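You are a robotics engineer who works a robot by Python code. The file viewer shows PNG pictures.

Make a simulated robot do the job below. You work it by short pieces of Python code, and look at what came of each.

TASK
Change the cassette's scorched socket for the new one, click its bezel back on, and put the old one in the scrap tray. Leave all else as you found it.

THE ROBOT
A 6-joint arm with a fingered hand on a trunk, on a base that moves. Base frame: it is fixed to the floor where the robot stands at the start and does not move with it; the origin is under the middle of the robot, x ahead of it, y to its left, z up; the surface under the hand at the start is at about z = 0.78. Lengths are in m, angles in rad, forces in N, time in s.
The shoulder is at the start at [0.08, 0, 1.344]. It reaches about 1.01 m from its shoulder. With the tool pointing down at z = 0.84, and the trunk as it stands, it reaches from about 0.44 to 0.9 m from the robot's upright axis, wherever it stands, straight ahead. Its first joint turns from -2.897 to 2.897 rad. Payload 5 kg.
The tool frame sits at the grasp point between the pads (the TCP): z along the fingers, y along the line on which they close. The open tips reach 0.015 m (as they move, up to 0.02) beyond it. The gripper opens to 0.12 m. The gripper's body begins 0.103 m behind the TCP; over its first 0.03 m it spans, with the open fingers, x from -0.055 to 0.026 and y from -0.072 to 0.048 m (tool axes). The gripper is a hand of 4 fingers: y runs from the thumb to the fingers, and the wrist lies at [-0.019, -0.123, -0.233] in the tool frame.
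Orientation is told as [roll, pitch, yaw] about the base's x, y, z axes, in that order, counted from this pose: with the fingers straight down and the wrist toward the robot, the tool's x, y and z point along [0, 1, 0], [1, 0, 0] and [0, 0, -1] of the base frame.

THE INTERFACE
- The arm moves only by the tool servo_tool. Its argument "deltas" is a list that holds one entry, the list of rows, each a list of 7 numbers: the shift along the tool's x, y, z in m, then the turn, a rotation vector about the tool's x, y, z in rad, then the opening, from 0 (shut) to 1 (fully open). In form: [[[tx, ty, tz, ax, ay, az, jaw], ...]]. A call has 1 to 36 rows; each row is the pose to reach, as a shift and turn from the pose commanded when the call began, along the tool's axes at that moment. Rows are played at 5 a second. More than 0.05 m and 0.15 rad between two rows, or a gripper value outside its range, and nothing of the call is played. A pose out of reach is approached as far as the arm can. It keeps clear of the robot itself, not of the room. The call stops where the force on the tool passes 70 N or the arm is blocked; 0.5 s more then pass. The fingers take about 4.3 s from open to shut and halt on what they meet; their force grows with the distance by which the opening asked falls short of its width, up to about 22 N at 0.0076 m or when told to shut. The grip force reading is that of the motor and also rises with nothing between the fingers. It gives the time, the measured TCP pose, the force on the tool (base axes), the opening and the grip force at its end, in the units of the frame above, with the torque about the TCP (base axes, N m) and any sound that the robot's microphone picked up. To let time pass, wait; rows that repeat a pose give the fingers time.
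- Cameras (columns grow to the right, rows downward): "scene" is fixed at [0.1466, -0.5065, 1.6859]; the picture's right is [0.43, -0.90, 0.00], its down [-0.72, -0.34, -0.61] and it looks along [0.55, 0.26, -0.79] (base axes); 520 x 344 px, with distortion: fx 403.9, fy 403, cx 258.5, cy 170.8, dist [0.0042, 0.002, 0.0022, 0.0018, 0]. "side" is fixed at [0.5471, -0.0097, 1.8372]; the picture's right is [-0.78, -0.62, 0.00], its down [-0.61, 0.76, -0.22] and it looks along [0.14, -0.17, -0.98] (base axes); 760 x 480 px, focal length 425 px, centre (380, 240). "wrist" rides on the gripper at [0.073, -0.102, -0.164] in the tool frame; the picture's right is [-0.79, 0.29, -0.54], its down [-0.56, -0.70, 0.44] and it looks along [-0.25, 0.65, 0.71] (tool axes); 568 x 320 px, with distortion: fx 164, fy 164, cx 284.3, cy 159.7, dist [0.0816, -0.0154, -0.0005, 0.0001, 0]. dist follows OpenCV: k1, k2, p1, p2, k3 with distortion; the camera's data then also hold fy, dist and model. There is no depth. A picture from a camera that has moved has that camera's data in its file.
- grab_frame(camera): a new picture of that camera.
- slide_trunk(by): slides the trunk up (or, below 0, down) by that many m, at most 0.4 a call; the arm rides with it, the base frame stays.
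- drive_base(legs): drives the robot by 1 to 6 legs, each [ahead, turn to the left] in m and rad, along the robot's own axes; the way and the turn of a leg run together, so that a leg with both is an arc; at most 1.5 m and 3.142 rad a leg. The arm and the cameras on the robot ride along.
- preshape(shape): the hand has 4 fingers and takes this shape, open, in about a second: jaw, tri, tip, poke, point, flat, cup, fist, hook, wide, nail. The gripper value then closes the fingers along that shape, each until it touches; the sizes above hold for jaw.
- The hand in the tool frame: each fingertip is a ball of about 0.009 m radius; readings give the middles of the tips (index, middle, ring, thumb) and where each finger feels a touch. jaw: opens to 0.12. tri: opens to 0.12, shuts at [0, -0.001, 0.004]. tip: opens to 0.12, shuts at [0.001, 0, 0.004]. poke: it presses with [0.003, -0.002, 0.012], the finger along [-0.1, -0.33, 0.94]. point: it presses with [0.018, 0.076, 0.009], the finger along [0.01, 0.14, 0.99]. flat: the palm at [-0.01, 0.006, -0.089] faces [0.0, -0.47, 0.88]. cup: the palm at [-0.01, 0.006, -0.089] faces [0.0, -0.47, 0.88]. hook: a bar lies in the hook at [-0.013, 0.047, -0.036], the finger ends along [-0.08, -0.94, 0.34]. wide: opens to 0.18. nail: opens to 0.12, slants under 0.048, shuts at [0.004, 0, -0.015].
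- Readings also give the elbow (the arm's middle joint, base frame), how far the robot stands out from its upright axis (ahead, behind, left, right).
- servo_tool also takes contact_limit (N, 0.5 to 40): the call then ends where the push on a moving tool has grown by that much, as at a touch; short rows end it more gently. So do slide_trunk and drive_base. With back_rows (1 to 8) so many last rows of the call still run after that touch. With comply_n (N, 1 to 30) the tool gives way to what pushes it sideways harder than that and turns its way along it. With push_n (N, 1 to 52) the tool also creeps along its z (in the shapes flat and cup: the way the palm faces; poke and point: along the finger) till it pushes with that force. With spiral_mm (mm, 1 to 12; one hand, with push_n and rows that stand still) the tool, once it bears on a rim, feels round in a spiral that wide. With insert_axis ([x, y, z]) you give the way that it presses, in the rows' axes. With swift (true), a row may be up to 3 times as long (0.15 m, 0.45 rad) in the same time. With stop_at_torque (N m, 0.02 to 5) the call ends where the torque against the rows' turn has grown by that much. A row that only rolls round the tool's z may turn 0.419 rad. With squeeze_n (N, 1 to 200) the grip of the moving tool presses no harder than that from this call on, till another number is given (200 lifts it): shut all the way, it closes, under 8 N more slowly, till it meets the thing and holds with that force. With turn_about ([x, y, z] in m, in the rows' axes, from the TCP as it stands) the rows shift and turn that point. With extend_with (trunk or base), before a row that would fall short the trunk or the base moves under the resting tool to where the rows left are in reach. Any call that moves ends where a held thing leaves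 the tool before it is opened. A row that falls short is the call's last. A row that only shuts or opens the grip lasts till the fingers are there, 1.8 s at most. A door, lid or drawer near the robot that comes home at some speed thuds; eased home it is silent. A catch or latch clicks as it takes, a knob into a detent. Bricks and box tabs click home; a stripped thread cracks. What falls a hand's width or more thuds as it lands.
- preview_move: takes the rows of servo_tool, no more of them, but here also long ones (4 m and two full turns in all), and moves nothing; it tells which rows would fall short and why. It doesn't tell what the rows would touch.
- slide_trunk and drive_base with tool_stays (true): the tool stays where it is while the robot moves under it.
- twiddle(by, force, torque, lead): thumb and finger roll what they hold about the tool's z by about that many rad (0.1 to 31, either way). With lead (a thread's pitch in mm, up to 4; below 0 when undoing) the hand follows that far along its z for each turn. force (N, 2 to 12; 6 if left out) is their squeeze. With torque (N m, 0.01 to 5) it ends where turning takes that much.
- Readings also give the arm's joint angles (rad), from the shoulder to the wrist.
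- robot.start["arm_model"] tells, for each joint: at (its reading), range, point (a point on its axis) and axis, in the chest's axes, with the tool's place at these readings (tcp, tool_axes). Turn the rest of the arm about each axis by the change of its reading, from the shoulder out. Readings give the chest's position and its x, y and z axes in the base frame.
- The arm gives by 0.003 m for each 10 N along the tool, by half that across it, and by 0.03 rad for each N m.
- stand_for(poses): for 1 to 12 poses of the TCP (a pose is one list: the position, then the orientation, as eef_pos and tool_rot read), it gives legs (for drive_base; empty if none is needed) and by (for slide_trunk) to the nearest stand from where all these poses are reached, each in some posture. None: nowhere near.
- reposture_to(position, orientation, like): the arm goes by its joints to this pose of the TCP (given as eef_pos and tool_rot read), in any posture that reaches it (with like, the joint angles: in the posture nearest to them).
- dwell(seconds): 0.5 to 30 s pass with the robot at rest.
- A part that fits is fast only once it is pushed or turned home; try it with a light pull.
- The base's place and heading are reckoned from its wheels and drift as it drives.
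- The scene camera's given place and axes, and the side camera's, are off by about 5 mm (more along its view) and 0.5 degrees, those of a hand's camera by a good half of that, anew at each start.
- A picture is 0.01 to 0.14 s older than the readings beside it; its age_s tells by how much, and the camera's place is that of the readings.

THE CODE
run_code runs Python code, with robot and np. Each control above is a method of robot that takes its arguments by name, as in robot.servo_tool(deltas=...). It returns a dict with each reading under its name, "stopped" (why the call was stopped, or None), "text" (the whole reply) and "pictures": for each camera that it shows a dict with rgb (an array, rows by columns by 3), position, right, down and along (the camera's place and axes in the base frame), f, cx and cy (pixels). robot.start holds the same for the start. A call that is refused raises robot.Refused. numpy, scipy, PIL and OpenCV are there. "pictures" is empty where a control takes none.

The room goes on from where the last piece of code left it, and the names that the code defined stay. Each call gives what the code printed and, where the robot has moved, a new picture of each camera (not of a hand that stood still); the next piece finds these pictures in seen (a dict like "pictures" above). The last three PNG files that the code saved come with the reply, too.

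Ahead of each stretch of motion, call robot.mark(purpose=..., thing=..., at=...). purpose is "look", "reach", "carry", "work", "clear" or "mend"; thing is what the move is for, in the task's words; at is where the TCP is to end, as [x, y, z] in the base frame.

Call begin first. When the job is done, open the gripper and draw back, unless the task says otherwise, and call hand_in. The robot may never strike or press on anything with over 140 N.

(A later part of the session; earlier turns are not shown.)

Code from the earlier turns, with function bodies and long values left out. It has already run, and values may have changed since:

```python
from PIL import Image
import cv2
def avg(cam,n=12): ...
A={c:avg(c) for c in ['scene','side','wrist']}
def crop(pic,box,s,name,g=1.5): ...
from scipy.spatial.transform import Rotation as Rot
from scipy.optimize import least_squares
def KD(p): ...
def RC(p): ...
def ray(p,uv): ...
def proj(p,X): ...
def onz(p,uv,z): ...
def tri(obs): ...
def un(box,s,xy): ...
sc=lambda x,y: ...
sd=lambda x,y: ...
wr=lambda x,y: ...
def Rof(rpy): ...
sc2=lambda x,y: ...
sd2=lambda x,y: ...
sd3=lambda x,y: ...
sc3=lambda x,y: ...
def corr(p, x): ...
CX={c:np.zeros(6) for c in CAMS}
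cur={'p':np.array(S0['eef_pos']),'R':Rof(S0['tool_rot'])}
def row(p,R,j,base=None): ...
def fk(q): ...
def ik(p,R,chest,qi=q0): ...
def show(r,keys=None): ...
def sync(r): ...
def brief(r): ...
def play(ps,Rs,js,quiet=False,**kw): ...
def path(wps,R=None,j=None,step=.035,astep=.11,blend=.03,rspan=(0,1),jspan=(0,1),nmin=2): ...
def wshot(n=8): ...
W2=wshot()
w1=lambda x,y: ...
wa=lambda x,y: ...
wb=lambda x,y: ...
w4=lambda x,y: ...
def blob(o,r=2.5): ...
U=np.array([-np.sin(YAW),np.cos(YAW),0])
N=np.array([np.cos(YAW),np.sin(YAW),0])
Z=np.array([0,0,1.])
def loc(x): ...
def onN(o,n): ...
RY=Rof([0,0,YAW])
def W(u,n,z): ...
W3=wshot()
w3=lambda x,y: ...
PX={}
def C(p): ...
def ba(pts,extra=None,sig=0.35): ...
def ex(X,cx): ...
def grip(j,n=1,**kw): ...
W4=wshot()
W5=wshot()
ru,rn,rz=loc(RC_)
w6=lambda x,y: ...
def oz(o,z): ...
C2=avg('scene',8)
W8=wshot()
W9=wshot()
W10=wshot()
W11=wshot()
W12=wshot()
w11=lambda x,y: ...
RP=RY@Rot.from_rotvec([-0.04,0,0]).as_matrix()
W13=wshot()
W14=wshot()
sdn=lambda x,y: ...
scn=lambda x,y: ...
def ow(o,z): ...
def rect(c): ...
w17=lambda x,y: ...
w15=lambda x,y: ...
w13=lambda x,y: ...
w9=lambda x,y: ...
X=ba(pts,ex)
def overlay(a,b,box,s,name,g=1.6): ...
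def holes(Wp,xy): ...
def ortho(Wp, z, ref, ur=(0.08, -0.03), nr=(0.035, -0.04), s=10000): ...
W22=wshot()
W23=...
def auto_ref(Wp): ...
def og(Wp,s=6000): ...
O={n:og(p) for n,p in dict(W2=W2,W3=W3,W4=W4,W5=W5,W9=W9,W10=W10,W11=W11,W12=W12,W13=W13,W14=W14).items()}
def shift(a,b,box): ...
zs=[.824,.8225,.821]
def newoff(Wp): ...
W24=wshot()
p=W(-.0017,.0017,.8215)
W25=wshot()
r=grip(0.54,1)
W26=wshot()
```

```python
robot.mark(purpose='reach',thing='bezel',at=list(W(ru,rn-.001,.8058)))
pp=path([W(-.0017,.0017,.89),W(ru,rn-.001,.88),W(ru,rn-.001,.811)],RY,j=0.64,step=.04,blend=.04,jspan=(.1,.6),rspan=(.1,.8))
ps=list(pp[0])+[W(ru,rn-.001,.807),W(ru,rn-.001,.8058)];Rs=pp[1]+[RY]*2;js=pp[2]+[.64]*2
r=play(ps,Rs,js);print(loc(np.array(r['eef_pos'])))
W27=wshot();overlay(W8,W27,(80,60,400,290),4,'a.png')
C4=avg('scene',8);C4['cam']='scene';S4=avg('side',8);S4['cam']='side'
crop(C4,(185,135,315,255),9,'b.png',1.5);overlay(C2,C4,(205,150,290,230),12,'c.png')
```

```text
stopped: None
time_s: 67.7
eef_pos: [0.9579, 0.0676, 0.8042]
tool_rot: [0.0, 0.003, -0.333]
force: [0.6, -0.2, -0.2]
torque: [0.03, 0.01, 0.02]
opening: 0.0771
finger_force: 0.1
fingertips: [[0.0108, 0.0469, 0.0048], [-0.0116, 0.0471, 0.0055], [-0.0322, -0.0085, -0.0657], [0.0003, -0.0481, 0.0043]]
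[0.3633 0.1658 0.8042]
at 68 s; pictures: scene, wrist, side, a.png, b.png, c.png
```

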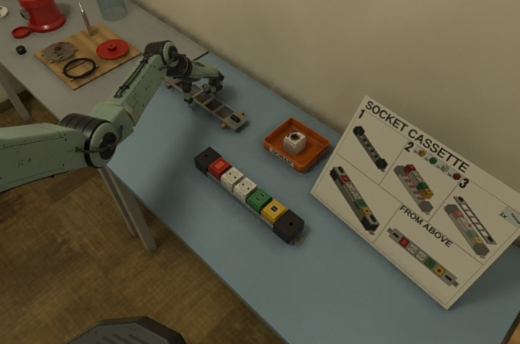

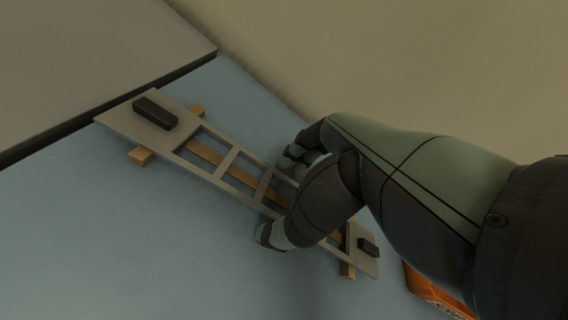

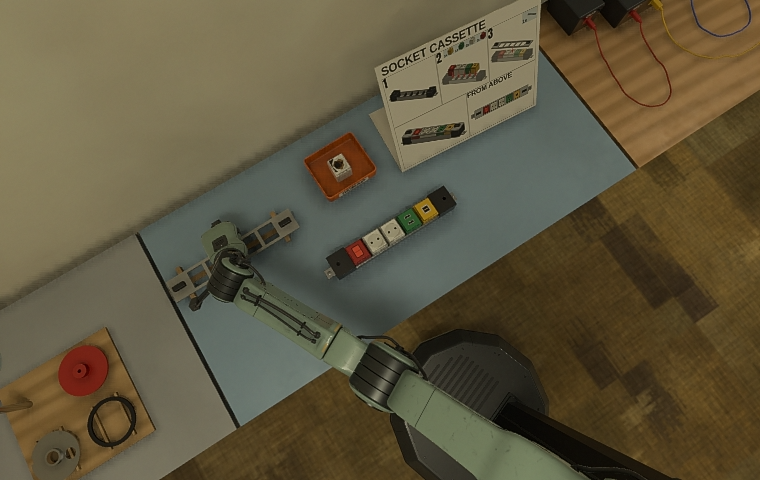

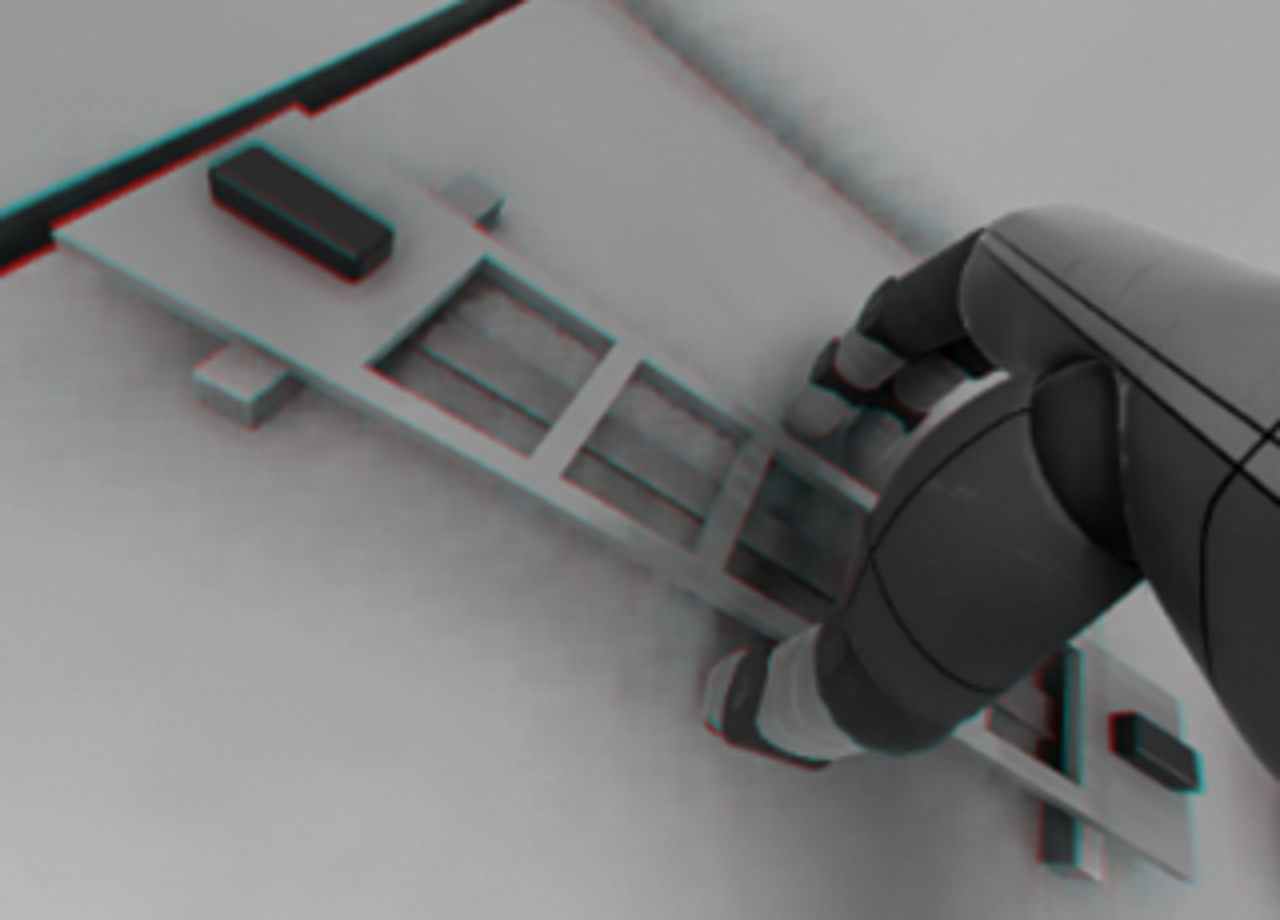

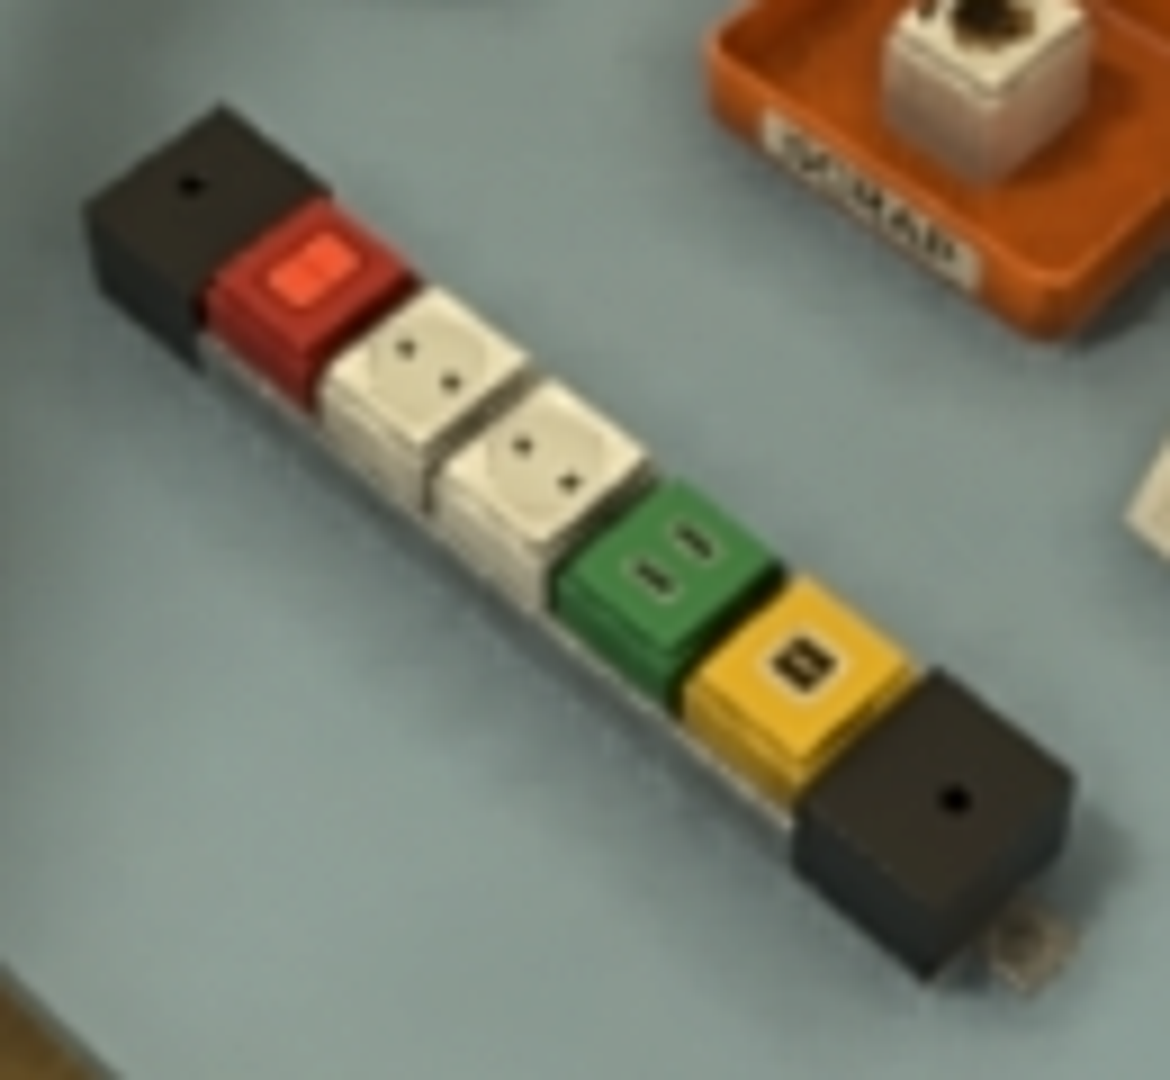

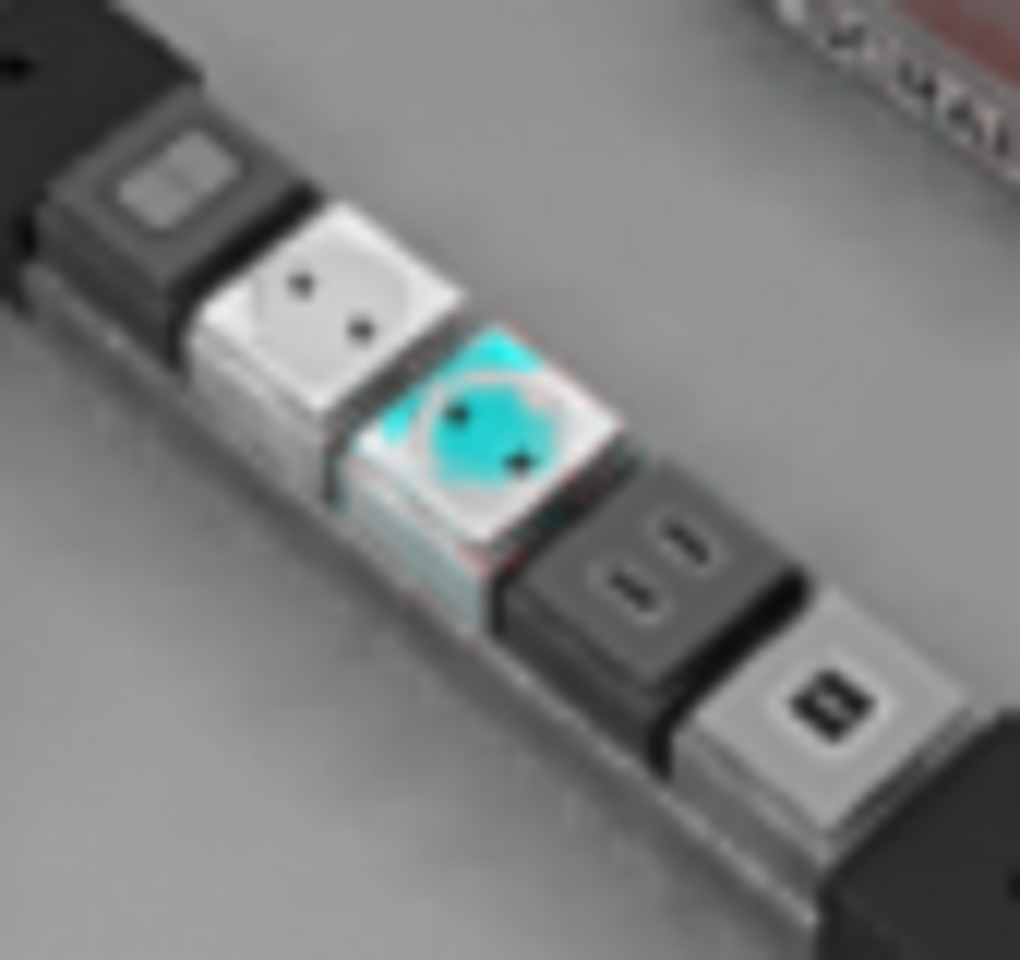

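```python
r=grip(0.0,1)
W28=wshot()
assert 0.049<r['opening']<0.056
robot.mark(purpose='carry',thing='bezel',at=list(W(0,0,.835)))
pp=path([W(ru,rn-.001,.875),W(0,0,.893),W(0,0,.860)],RY,step=.032,blend=.045)
ps=list(pp[0])+[W(0,0,.855),W(0,0,.853)];Rs=pp[1]+[RY]*2;js=pp[2]+[0]*2
ps=[W(ru,rn-.001,.809)]+ps;Rs=[RY]+Rs;js=[0]+js
r=play(ps,Rs,js);print(loc(np.array(r['eef_pos'])))
W29=wshot();crop(W29,(80,60,400,290),4,'a.png',1.7);overlay(W4,W29,(80,60,400,290),4,'b.png')
```

```text
stopped: None
time_s: 69.6
eef_pos: [0.9579, 0.0676, 0.8042]
tool_rot: [0.0, 0.003, -0.333]
force: [-0.3, 0.2, 0.4]
mean force: [0.08, -0.18, -0.01]
torque: [0.01, 0.0, 0.01]
opening: 0.0518
finger_force: 22.4
fingertips: [[0.0123, 0.0337, 0.0054], [-0.0129, 0.0336, 0.0035], [-0.0333, -0.0079, -0.0722], [-0.0003, -0.0375, 0.0046]]
touch: [[0.0106, 0.0279, 0.0052], [-0.012, 0.0273, 0.0039], -, [0.0003, -0.0317, 0.0043]]
stopped: None
time_s: 74.6
eef_pos: [0.684, -0.2218, 0.8549]
tool_rot: [0.0, 0.003, -0.333]
force: [1.0, 0.2, -1.8]
torque: [0.0, -0.01, -0.02]
opening: 0.0514
finger_force: 22.0
fingertips: [[0.0123, 0.0337, 0.0054], [-0.0129, 0.0336, 0.0035], [-0.0334, -0.0051, -0.0777], [-0.0003, -0.0375, 0.0046]]
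touch: [[0.0105, 0.0273, 0.0054], [-0.0128, 0.0285, 0.0039], -, [0.0002, -0.0315, 0.0039]]
[0.0004 0.0011 0.8549]
at 75 s; pictures: scene, wrist, side, a.png, b.png
```

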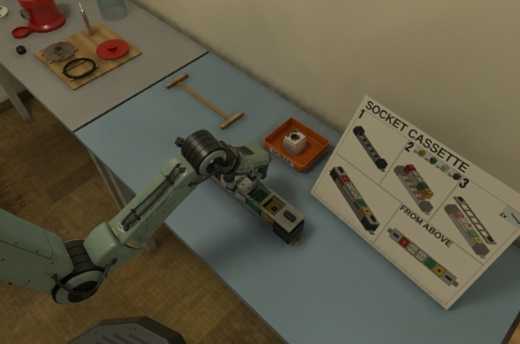

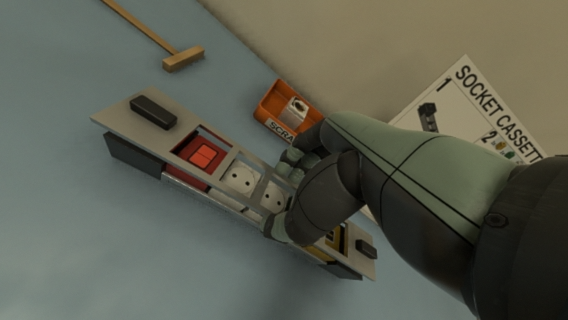

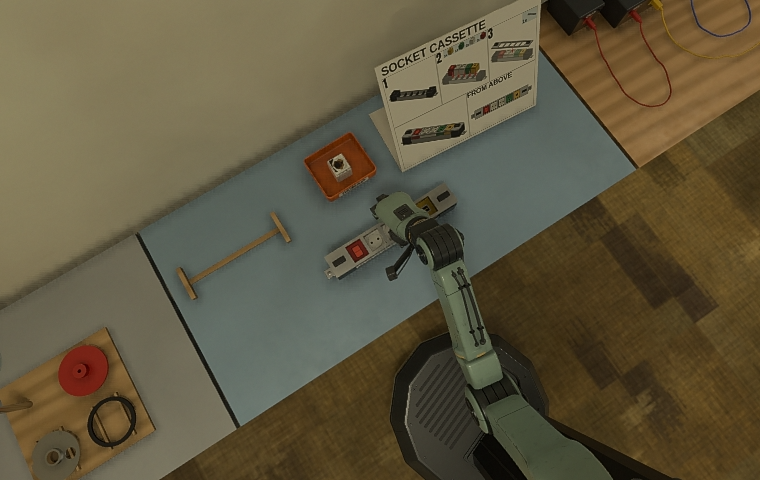

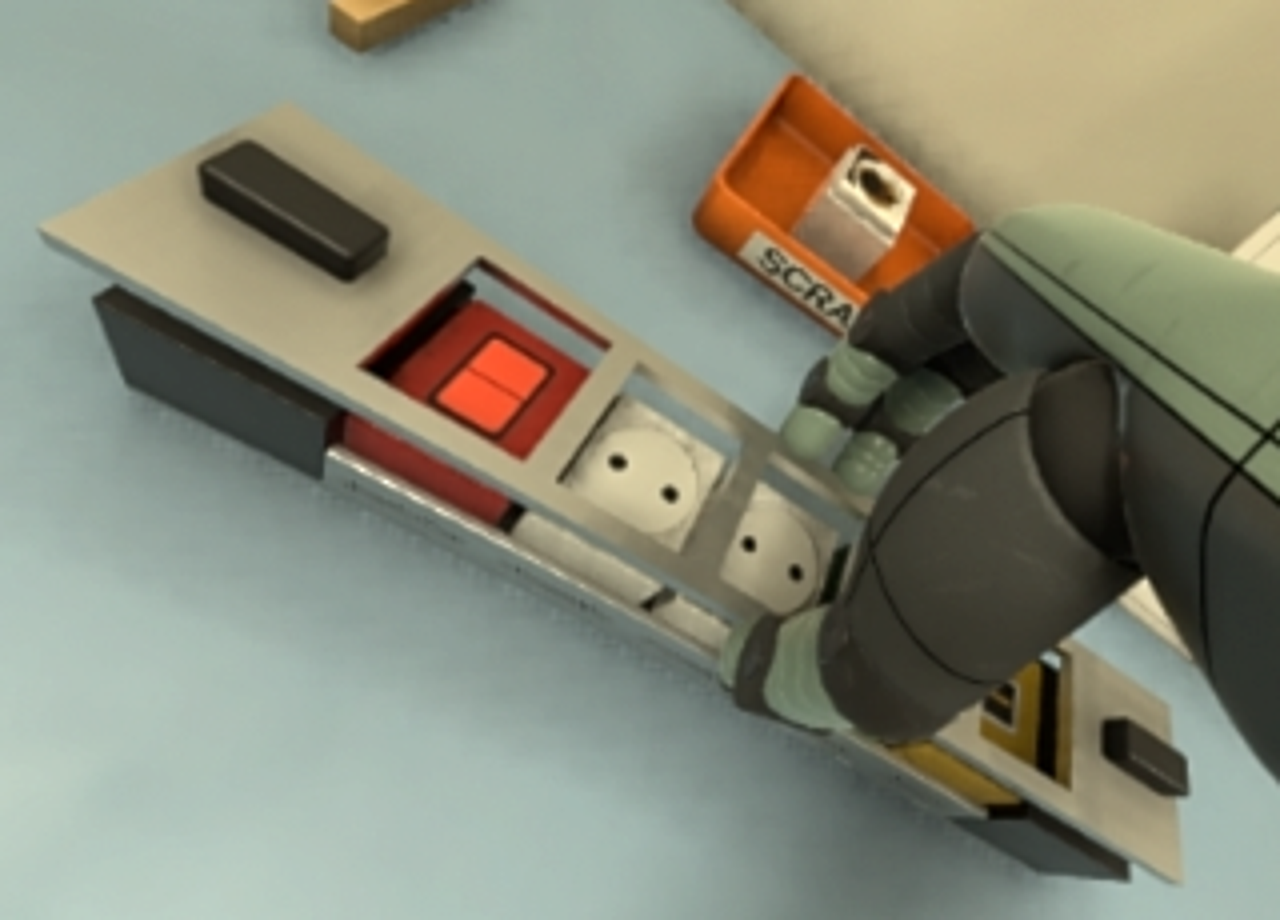

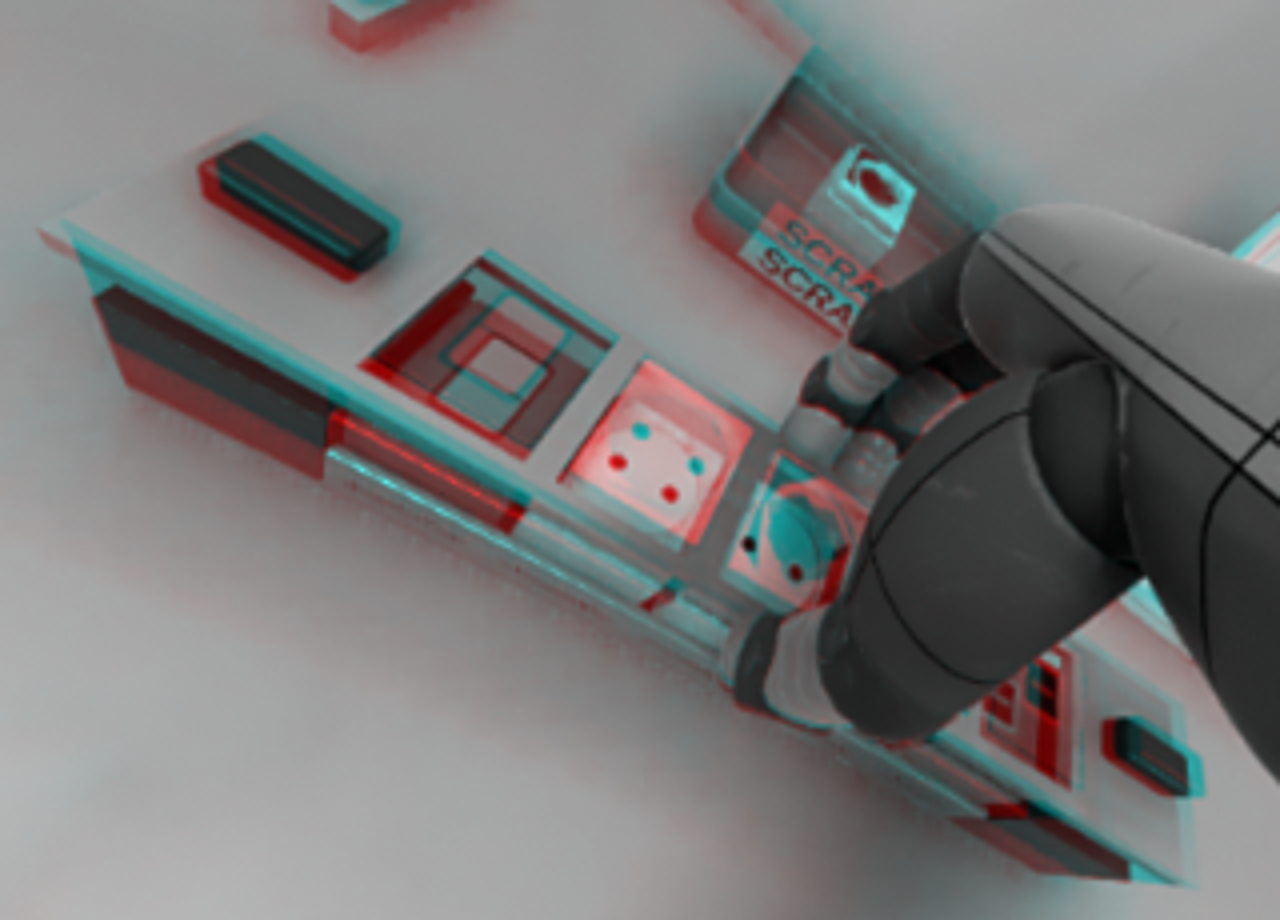

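```python
from scipy.ndimage import map_coordinates,gaussian_filter
ZT=.8347
B0=W(-.0005,-.0018,ZT);BL=np.array([U,N,Z]).T   # local (u,n,h) -> base
def bpts(par):
    L,Wd,a,b,p=par;E=[]
    E+=[((L,-Wd),(L,Wd)),((-L,-Wd),(-L,-.012)),((-L,.018),(-L,Wd)),((L,Wd),(.035,Wd)),((-.13,Wd),(-L,Wd)),((L,-Wd),(.02,-Wd)),((-.08,-Wd),(-L,-Wd))]
    for c in [2*p,p]:
        E+=[((c+a,-b),(c+a,b)),((c-a,-b),(c-a,b)),((c+a,b),(c-a,b)),((c+a,-b),(c-a,-b))]
    E+=[((a,-b),(a,b)),((-2*p-a,-b),(-2*p-a,b)),((-2*p+a,-b),(-2*p-a,-b))]
    P_=[];T=[]
    for s,e in E:
        s=np.r_[s,0];e=np.r_[e,0]
        for t in np.linspace(.14,.86,10): P_.append(s+(e-s)*t);T.append((e-s)/np.linalg.norm(e-s))
    return np.array(P_),np.array(T)
def place(P_,x): return B0+BL@x[:3]+Rot.from_rotvec(BL@x[3:]).apply(P_@BL.T)
def edges(Wp,Pw,Tw,rad):
    c=C(Wp);a=proj(c,Pw);t=proj(c,Pw+Tw*1e-3)-a;t/=np.linalg.norm(t,axis=1)[:,None];n=np.c_[-t[:,1],t[:,0]]
    s=np.arange(-rad,rad+.01,.1);im=Wp['rgb'].astype(float);prof=0
    for d in [-1,0,1]:
        q=a[:,None]+n[:,None]*s[None,:,None]+t[:,None]*d
        prof=prof+np.stack([map_coordinates(im[...,k],[q[...,1],q[...,0]],order=3) for k in range(3)],-1)/3
    g=np.linalg.norm(np.gradient(prof,.1,axis=1),axis=2);i=g.argmax(1);ok=(i>0)&(i<len(s)-1)&(g.max(1)>5)
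    return a+n*s[i][:,None],n,ok
par=np.array([.1732,.0293,.0203,.0222,.0495])
def init(Wp,cs):
    Pm=np.array([[par[0],par[1],0],[par[0],-par[1],0],[-par[0],par[1],0],[-par[0],-par[1],0],[.1193,.0222,0],[.0787,.0222,0],[.0787,-.0222,0],[.1193,-.0222,0]])
    uv=np.array([un((80,60),4,q) for q in cs])
    return least_squares(lambda x:(proj(C(Wp),place(Pm,x))-uv).ravel(),np.r_[BL.T@(Wp['tp']-B0),0,0,0],x_scale=.01).x
VW=[W4,W5,W29]
xs=[init(W4,[(302,99),(61,216),(1186,707),(1200,887),(490,249),(619,337),(531,450),(367,356)]),
    init(W5,[(299,97),(53,219),(1180,705),(1193,885),(488,249),(619,338),(529,451),(365,356)]),
    init(W29,[(287,102),(37,229),(1171,707),(1184,884),(481,256),(612,346),(522,461),(357,366)])]
def fitb(VW,xs,par,fixpar=False):
    for rad in [1.5,1.0,1.0]:
        P_,T=bpts(par);ob=[edges(w,place(P_,x),Rot.from_rotvec(BL@x[3:]).apply(T@BL.T),rad) for w,x in zip(VW,xs)];cams=[C(w) for w in VW];p0=par.copy()
        def f(v):
            P_,_=bpts(v[:5]);r=[[(v[4]-.0495)*1e5],(v[:5]-p0)*(1e5 if fixpar else 0)]
            for i,(c,(e,n,ok)) in enumerate(zip(cams,ob)): r.append((((proj(c,place(P_,v[5+6*i:11+6*i]))-e)*n).sum(1))[ok])
            return np.concatenate(r)
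        s=least_squares(f,np.r_[par,np.ravel(xs)],x_scale=.01,loss='soft_l1',f_scale=.2);par=s.x[:5];xs=list(s.x[5:].reshape(-1,6))
    print('par',par,'rms',s.fun.std(),len(s.fun));return xs,par
print(np.array(xs));xs,par=fitb(VW,xs,par);print(np.array(xs))
# cassette features in the same pictures
for w in VW:
    print([oz(blob((w,tuple(proj(C(w),X[k])[0])),3.8),.834) for k in ['h1','h2']])
```

```text
[[-0.0002  0.0001 -0.0001 -0.013  -0.0038 -0.001 ]
 [-0.      0.0002  0.0246 -0.0167  0.0042  0.0047]
 [ 0.0008  0.      0.0177 -0.0154  0.0127  0.0095]]
par [0.1732 0.0293 0.0204 0.0224 0.0495] rms 0.26801369353015314 512
[[-0.0006 -0.0002  0.0002 -0.0045  0.0003 -0.0004]
 [-0.0005 -0.0002  0.0252  0.0017  0.0094  0.0061]
 [ 0.0007 -0.0002  0.018  -0.0087  0.0154  0.0094]]
[array([ 0.0579, -0.0022,  0.834 ]), array([ 0.0394, -0.0022,  0.834 ])]
[array([ 0.0594, -0.0013,  0.834 ]), array([ 0.0402, -0.0013,  0.834 ])]
[array([ 0.058 , -0.0011,  0.834 ]), array([ 0.0394, -0.0011,  0.834 ])]
at 75 s; pictures: none, as the robot has not moved
```

```python
def patch(Wp,c,a,b,ha,hb,n=41):
    g=np.linspace(-1,1,n);A_,B_=np.meshgrid(g*ha,g*hb);return (c+A_[...,None]*a+B_[...,None]*b).reshape(-1,3)
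def samp(Wp,cam,Pn):
    m=proj(cam,Pn);im=gaussian_filter(Wp['rgb'].astype(float),(.6,.6,0))
    v=np.stack([map_coordinates(im[...,k],[m[:,1],m[:,0]],order=1) for k in range(3)],-1);v-=v.mean(0);return (v/v.std()).ravel()
sn=np.cross(X['sheet']-X['sheet2'],tri([(C(A['scene']),un((300,85),5,(735,1125))),(C(A['side']),un((360,0),6,(1055,632)))])[0]-X['sheet2']);sn/=np.linalg.norm(sn)
sa=X['sheet']-X['sheet2'];sa/=np.linalg.norm(sa);sb=np.cross(sn,sa)
def onsheet(uv):
    o,d=ray(C(W4),uv);return o+d*((X['sheet']-o)@sn)/(d@sn)
nw=-.0313
PT=[patch(W4,W(.058,-.002,.834),U,N,.006,.006,15),patch(W4,W(.0394,-.002,.834),U,N,.006,.006,15),patch(W4,W(.099,.001,.835),U,N,.012,.012,25),
    patch(W4,W(.172,nw,.790),U,Z,.008,.014,21),patch(W4,W(.1235,nw,.798),U,Z,.008,.02,21),patch(W4,W(-.165,nw,.790),U,Z,.025,.012,21),patch(W4,W(-.125,nw,.796),U,Z,.015,.012,21),
    patch(W4,onsheet((445,103)),sa,sb,.012,.012,21),patch(W4,onsheet((500,75)),sa,sb,.015,.02,25),patch(W4,onsheet((505,135)),sa,sb,.012,.012,21),patch(W4,X['t_nl']-Z*.01,U,Z,.02,.025,21)]
def register(Wp,use=None):
    PP=[PT[i] for i in (use or range(len(PT)))];ref=[samp(W4,C(W4),q) for q in PP];base=corr(Wp,CX['wrist'])
    f=lambda x:np.concatenate([(samp(Wp,corr(base,x),q)-r_)/np.sqrt(len(r_)) for q,r_ in zip(PP,ref)])
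    s=least_squares(lambda x:f((x-1)*.01),np.ones(6),diff_step=.005);x=(s.x-1)*.01;PX[id(Wp)]=x
    print(x,[round(float(np.mean(samp(Wp,C(Wp),q)*r_)),2) for q,r_ in zip(PP,ref)])
register(W29);register(W5)
xs,par=fitb(VW,xs,par);print(np.array(xs)-xs[0])
for w in VW: print([oz(blob((w,tuple(proj(C(w),X[k])[0])),3.8),.834) for k in ['h1','h2']])
```

```text
[ 0.0001  0.0012 -0.0007 -0.001   0.0014 -0.0022] [0.98, 0.99, 0.99, 0.99, 0.99, 1.0, 0.98, 1.0, 1.0, 0.99, 0.98]
[ 0.0003  0.0012  0.0004  0.0004 -0.0005 -0.0015] [0.85, 0.99, 0.97, 1.0, 0.99, 0.99, 0.97, 1.0, 1.0, 0.95, 1.0]
par [0.1732 0.0293 0.0204 0.0224 0.0495] rms 0.2752591197163747 516
[[ 0.      0.      0.      0.      0.      0.    ]
 [-0.001  -0.0005  0.0243  0.0064  0.0098  0.0052]
 [ 0.0011 -0.0011  0.0177 -0.0043  0.0179  0.0095]]
[array([ 0.0579, -0.0022,  0.834 ]), array([ 0.0394, -0.0022,  0.834 ])]
[array([ 0.0584, -0.0021,  0.834 ]), array([ 0.0393, -0.0022,  0.834 ])]
[array([ 0.0579, -0.0022,  0.834 ]), array([ 0.0393, -0.0022,  0.834 ])]
at 75 s; pictures: none, as the robot has not moved
```

```python
def seatpose(x):
    Rb=Rot.from_rotvec(BL@x[3:]).as_matrix();pb=B0+BL@x[:3];Rs=Rot.from_rotvec(BL@XS0[3:]).as_matrix();ps=B0+BL@XS0[:3]
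    D=Rs@Rb.T;return ps+D@(cur['p']-pb),D@cur['R']
XS0=xs[0].copy()
SP,SR=seatpose(xs[2]);print(loc(SP))
hs=[.0168,.0155,.014,.012,.010,.008,.006,.0045,.003,.0015,0,-.001]
r=play([SP+Z*h for h in hs],[SR]*len(hs),[0]*len(hs),contact_limit=6);print(loc(np.array(r['eef_pos'])))
W30=wshot();crop(W30,(80,60,400,290),4,'a.png',1.7)
def bezel(Wp,h):
    register(Wp);x,_=fitb([Wp],[XS0+np.r_[0,0,h,0,0,0]],par,True);print('bezel off',x[0]-XS0);return x[0]
xb=bezel(W30,max(0,r['eef_pos'][2]-SP[2]-.0015))
```

```text
[-0.0011  0.0011  0.8353]
stopped: None
time_s: 77.2
eef_pos: [0.6834, -0.2232, 0.8374]
tool_rot: [-0.02, 0.001, -0.339]
force: [-0.7, 0.9, 1.9]
torque: [0.03, 0.04, 0.05]
opening: 0.0513
finger_force: 22.0
fingertips: [[0.0115, 0.0339, 0.0051], [-0.0113, 0.0342, 0.004], [-0.0334, -0.0051, -0.0777], [-0.0003, -0.0375, 0.0046]]
touch: [[0.0111, 0.0268, 0.0051], [-0.0115, 0.0276, 0.0032], -, [-0.0003, -0.0323, 0.0038]]
[-0.0011  0.001   0.8374]
[ 0.0004  0.0008  0.0001 -0.0002  0.0002 -0.0018] [1.0, 0.99, 1.0, 1.0, 0.99, 1.0, 0.99, 1.0, 1.0, 1.0, 0.98]
par [0.1732 0.0293 0.0204 0.0224 0.0495] rms 0.3107941844434594 158
bezel off [-0.0001 -0.0007  0.0011  0.0005  0.0002  0.001 ]
at 77 s; pictures: scene, wrist, side, a.png
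```

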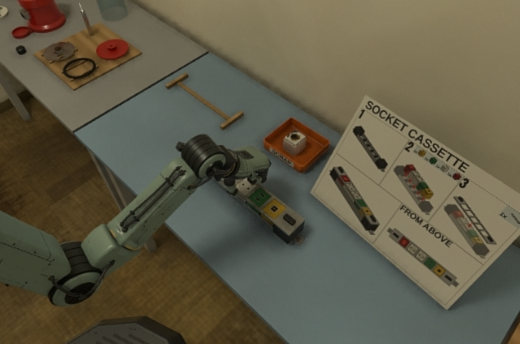

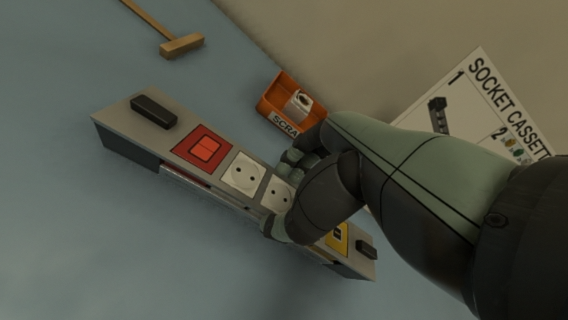

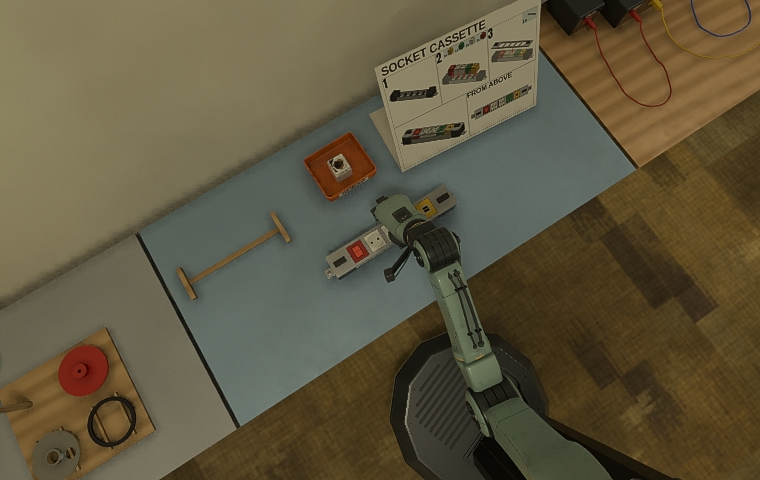

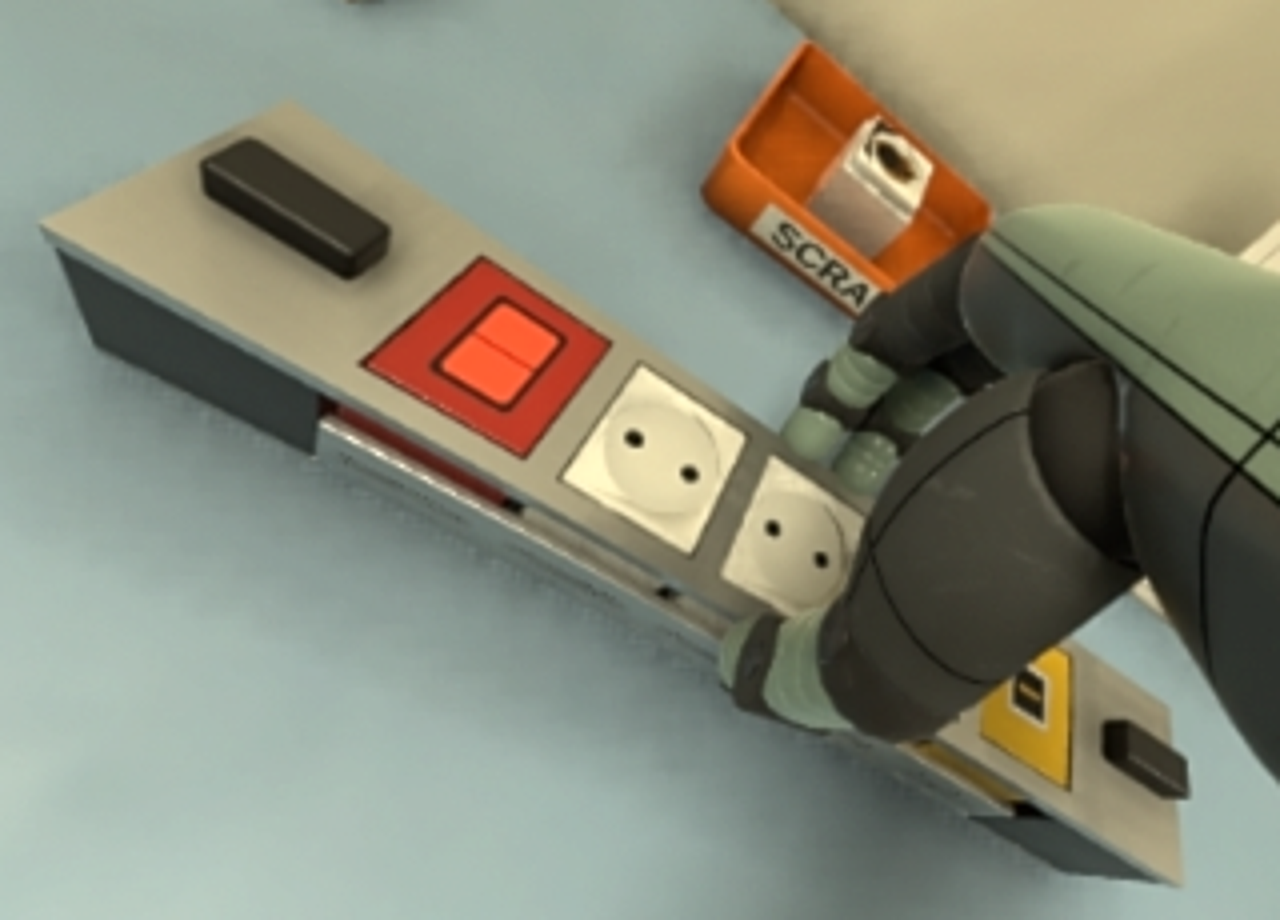

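```python
robot.mark(purpose='work',thing='bezel',at=list(SP))
SP2=SP+N*.0004
for hs in [[-.002,-.0035,-.005,-.0065,-.0075],[-.009,-.0105,-.012]]:
    r=play([SP2+Z*h for h in hs],[SR]*len(hs),[0]*len(hs),contact_limit=22);print(loc(np.array(r['eef_pos'])))
    if 'heard' in r['text'] or r['stopped']: break
W31=wshot();crop(W31,(80,60,400,290),4,'a.png',1.7)
xb=bezel(W31,0)
```

```text
stopped: None
time_s: 78.3
eef_pos: [0.684, -0.2232, 0.8357]
tool_rot: [-0.02, -0.002, -0.338]
force: [-0.2, 2.0, 12.1]
torque: [0.1, 0.08, 0.1]
opening: 0.0514
finger_force: 21.9
fingertips: [[0.0115, 0.0327, 0.0053], [-0.0113, 0.0342, 0.004], [-0.0334, -0.0051, -0.0777], [-0.0003, -0.0375, 0.0046]]
touch: [[0.0106, 0.0262, 0.0044], [-0.0111, 0.0268, 0.0033], -, [0.0006, -0.032, 0.0038]]
heard: snap
[-0.0009  0.0016  0.8357]
[ 0.0004  0.0006 -0.0001 -0.0007  0.0016  0.0005] [1.0, 1.0, 1.0, 1.0, 1.0, 1.0, 0.98, 1.0, 1.0, 1.0, 0.98]
par [0.1732 0.0293 0.0204 0.0224 0.0495] rms 0.3916246826143485 184
bezel off [ 0.     -0.     -0.0002 -0.0004  0.0009  0.0006]
at 78 s; pictures: scene, wrist, side, a.png
```

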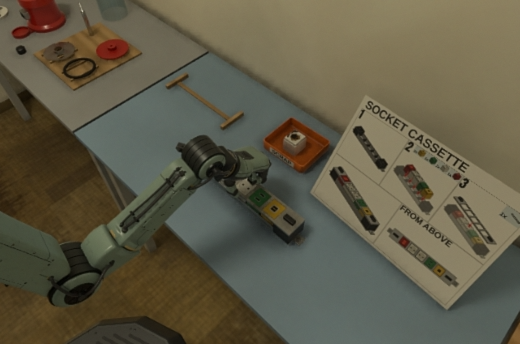

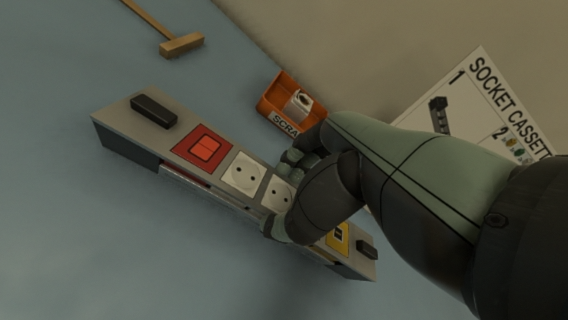

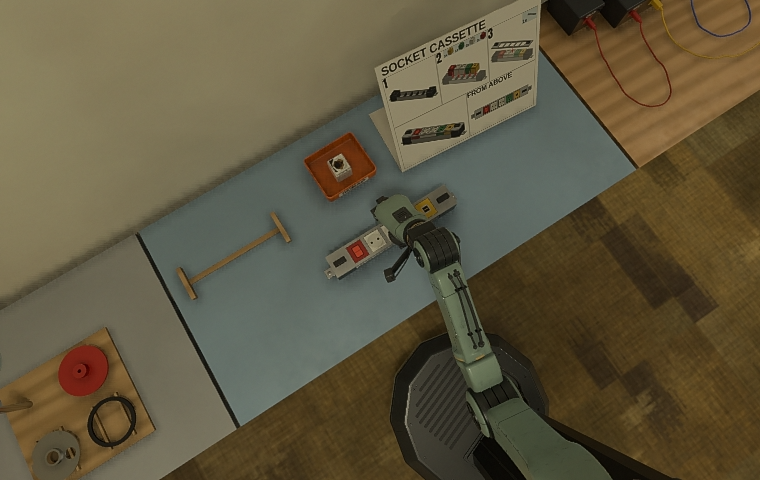

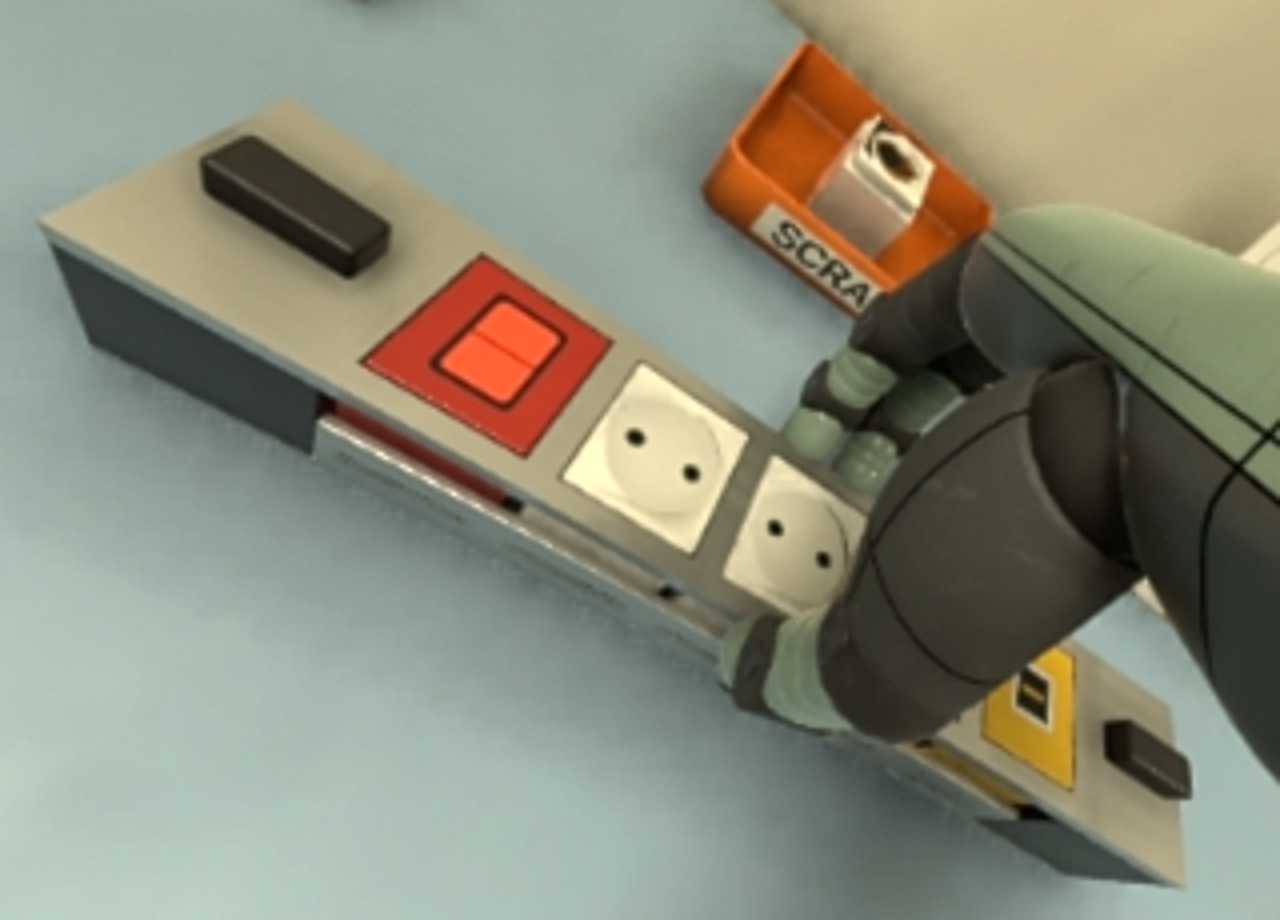

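```python
hs=[-.004,-.001,.0005,.0012,.0012]
r=play([SP2+Z*h for h in hs],[SR]*len(hs),[0]*len(hs));print(loc(np.array(r['eef_pos'])))
fz=r.get('mean force',r['force'])[2]
if fz>-3.8 and 'heard' not in r['text']:
    h=.0012+min(.002,(fz+4.6)/1700)
    r=play([SP2+Z*h]*3,[SR]*3,[0]*3);print(h,loc(np.array(r['eef_pos'])))
W32=wshot();xb=bezel(W32,0)
```

```text
stopped: None
time_s: 79.6
eef_pos: [0.683, -0.2231, 0.8366]
tool_rot: [-0.017, 0.004, -0.338]
force: [-0.7, 0.1, -3.3]
torque: [0.06, 0.04, 0.03]
opening: 0.0509
finger_force: 22.0
fingertips: [[0.0115, 0.0327, 0.0053], [-0.0113, 0.0342, 0.004], [-0.0334, -0.0051, -0.0777], [-0.0003, -0.0375, 0.0046]]
touch: [[0.011, 0.0267, 0.0052], [-0.0107, 0.0262, 0.0038], -, [0.0, -0.0321, 0.0045]]
[-0.0011  0.0006  0.8366]
stopped: None
time_s: 80.2
eef_pos: [0.683, -0.2231, 0.8368]
tool_rot: [-0.017, 0.005, -0.338]
force: [-0.2, 0.2, -4.7]
mean force: [-0.08, 0.33, -4.62]
torque: [0.05, 0.04, 0.06]
opening: 0.0508
finger_force: 21.4
fingertips: [[0.0115, 0.0327, 0.0053], [-0.0113, 0.0342, 0.004], [-0.0334, -0.0051, -0.0777], [-0.0004, -0.0388, 0.0045]]
touch: [[0.0101, 0.0279, 0.0051], [-0.0111, 0.0268, 0.0044], -, [-0.0001, -0.0318, 0.0038]]
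0.001964705882352941 [-0.0011  0.0006  0.8368]
[ 0.0003  0.0004 -0.0005 -0.0006  0.0004 -0.0016] [1.0, 1.0, 1.0, 1.0, 0.99, 1.0, 0.99, 1.0, 1.0, 1.0, 0.98]
par [0.1732 0.0293 0.0204 0.0224 0.0495] rms 0.39238197849649503 179
bezel off [-0.0001 -0.0002  0.0001  0.001  -0.0002 -0.0001]
at 80 s; pictures: scene, wrist, side
```

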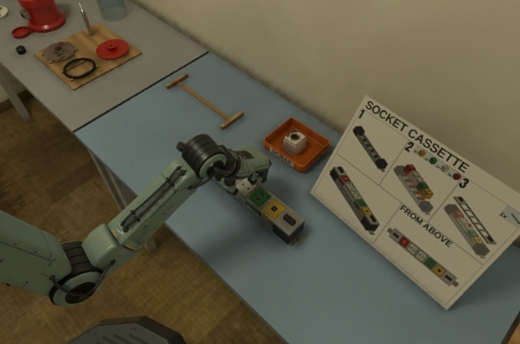

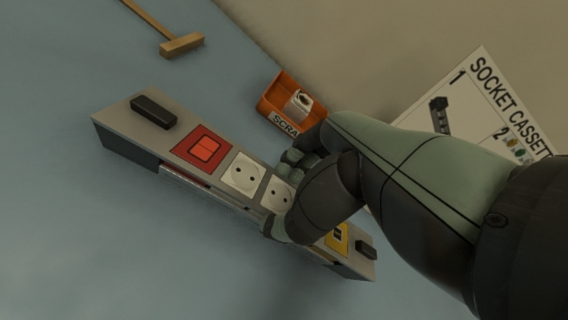

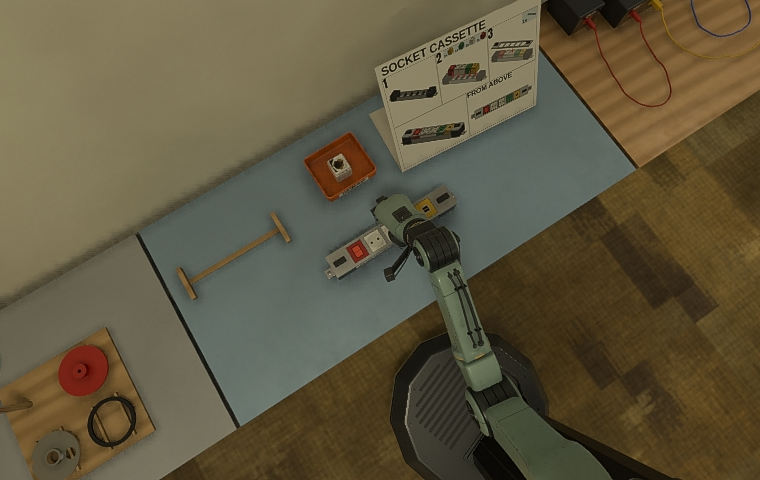

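```python
end=W(.03,-.05,.98)
robot.mark(purpose='clear',thing='bezel',at=list(end))
p=SP2-Z*.0008
r=play([p,p],[SR]*2,[0,.66])
r=play(*path([p+Z*.07,end],RY,j=1.0,step=.03,blend=.04))
F={c:avg(c,8) for c in ['scene','side']}
crop(F['scene'],(185,110,345,255),8,'a.png',1.5)
overlay(A['side'],F['side'],(0,0,760,480),2,'b.png');overlay(A['scene'],F['scene'],(140,60,400,260),5,'c.png')
```

```text
stopped: None
time_s: 81.9
eef_pos: [0.6834, -0.2233, 0.8351]
tool_rot: [-0.019, 0.002, -0.338]
force: [0.4, 0.9, 0.4]
torque: [-0.04, 0.01, 0.03]
opening: 0.0806
finger_force: 0.1
fingertips: [[0.0103, 0.049, 0.0053], [-0.0112, 0.0482, 0.0045], [-0.034, -0.0088, -0.0656], [-0.0002, -0.05, 0.004]]
stopped: None
time_s: 83.8
eef_pos: [0.6431, -0.1762, 0.9805]
tool_rot: [-0.003, 0.0, -0.333]
force: [0.1, -0.3, 0.2]
torque: [0.02, -0.03, 0.02]
opening: 0.1136
finger_force: 0.1
fingertips: [[0.0113, 0.0681, 0.0035], [-0.0111, 0.0691, 0.005], [-0.034, -0.0088, -0.0656], [0.0002, -0.0686, 0.002]]
at 86 s; pictures: scene, wrist, side, a.png, b.png, c.png
```

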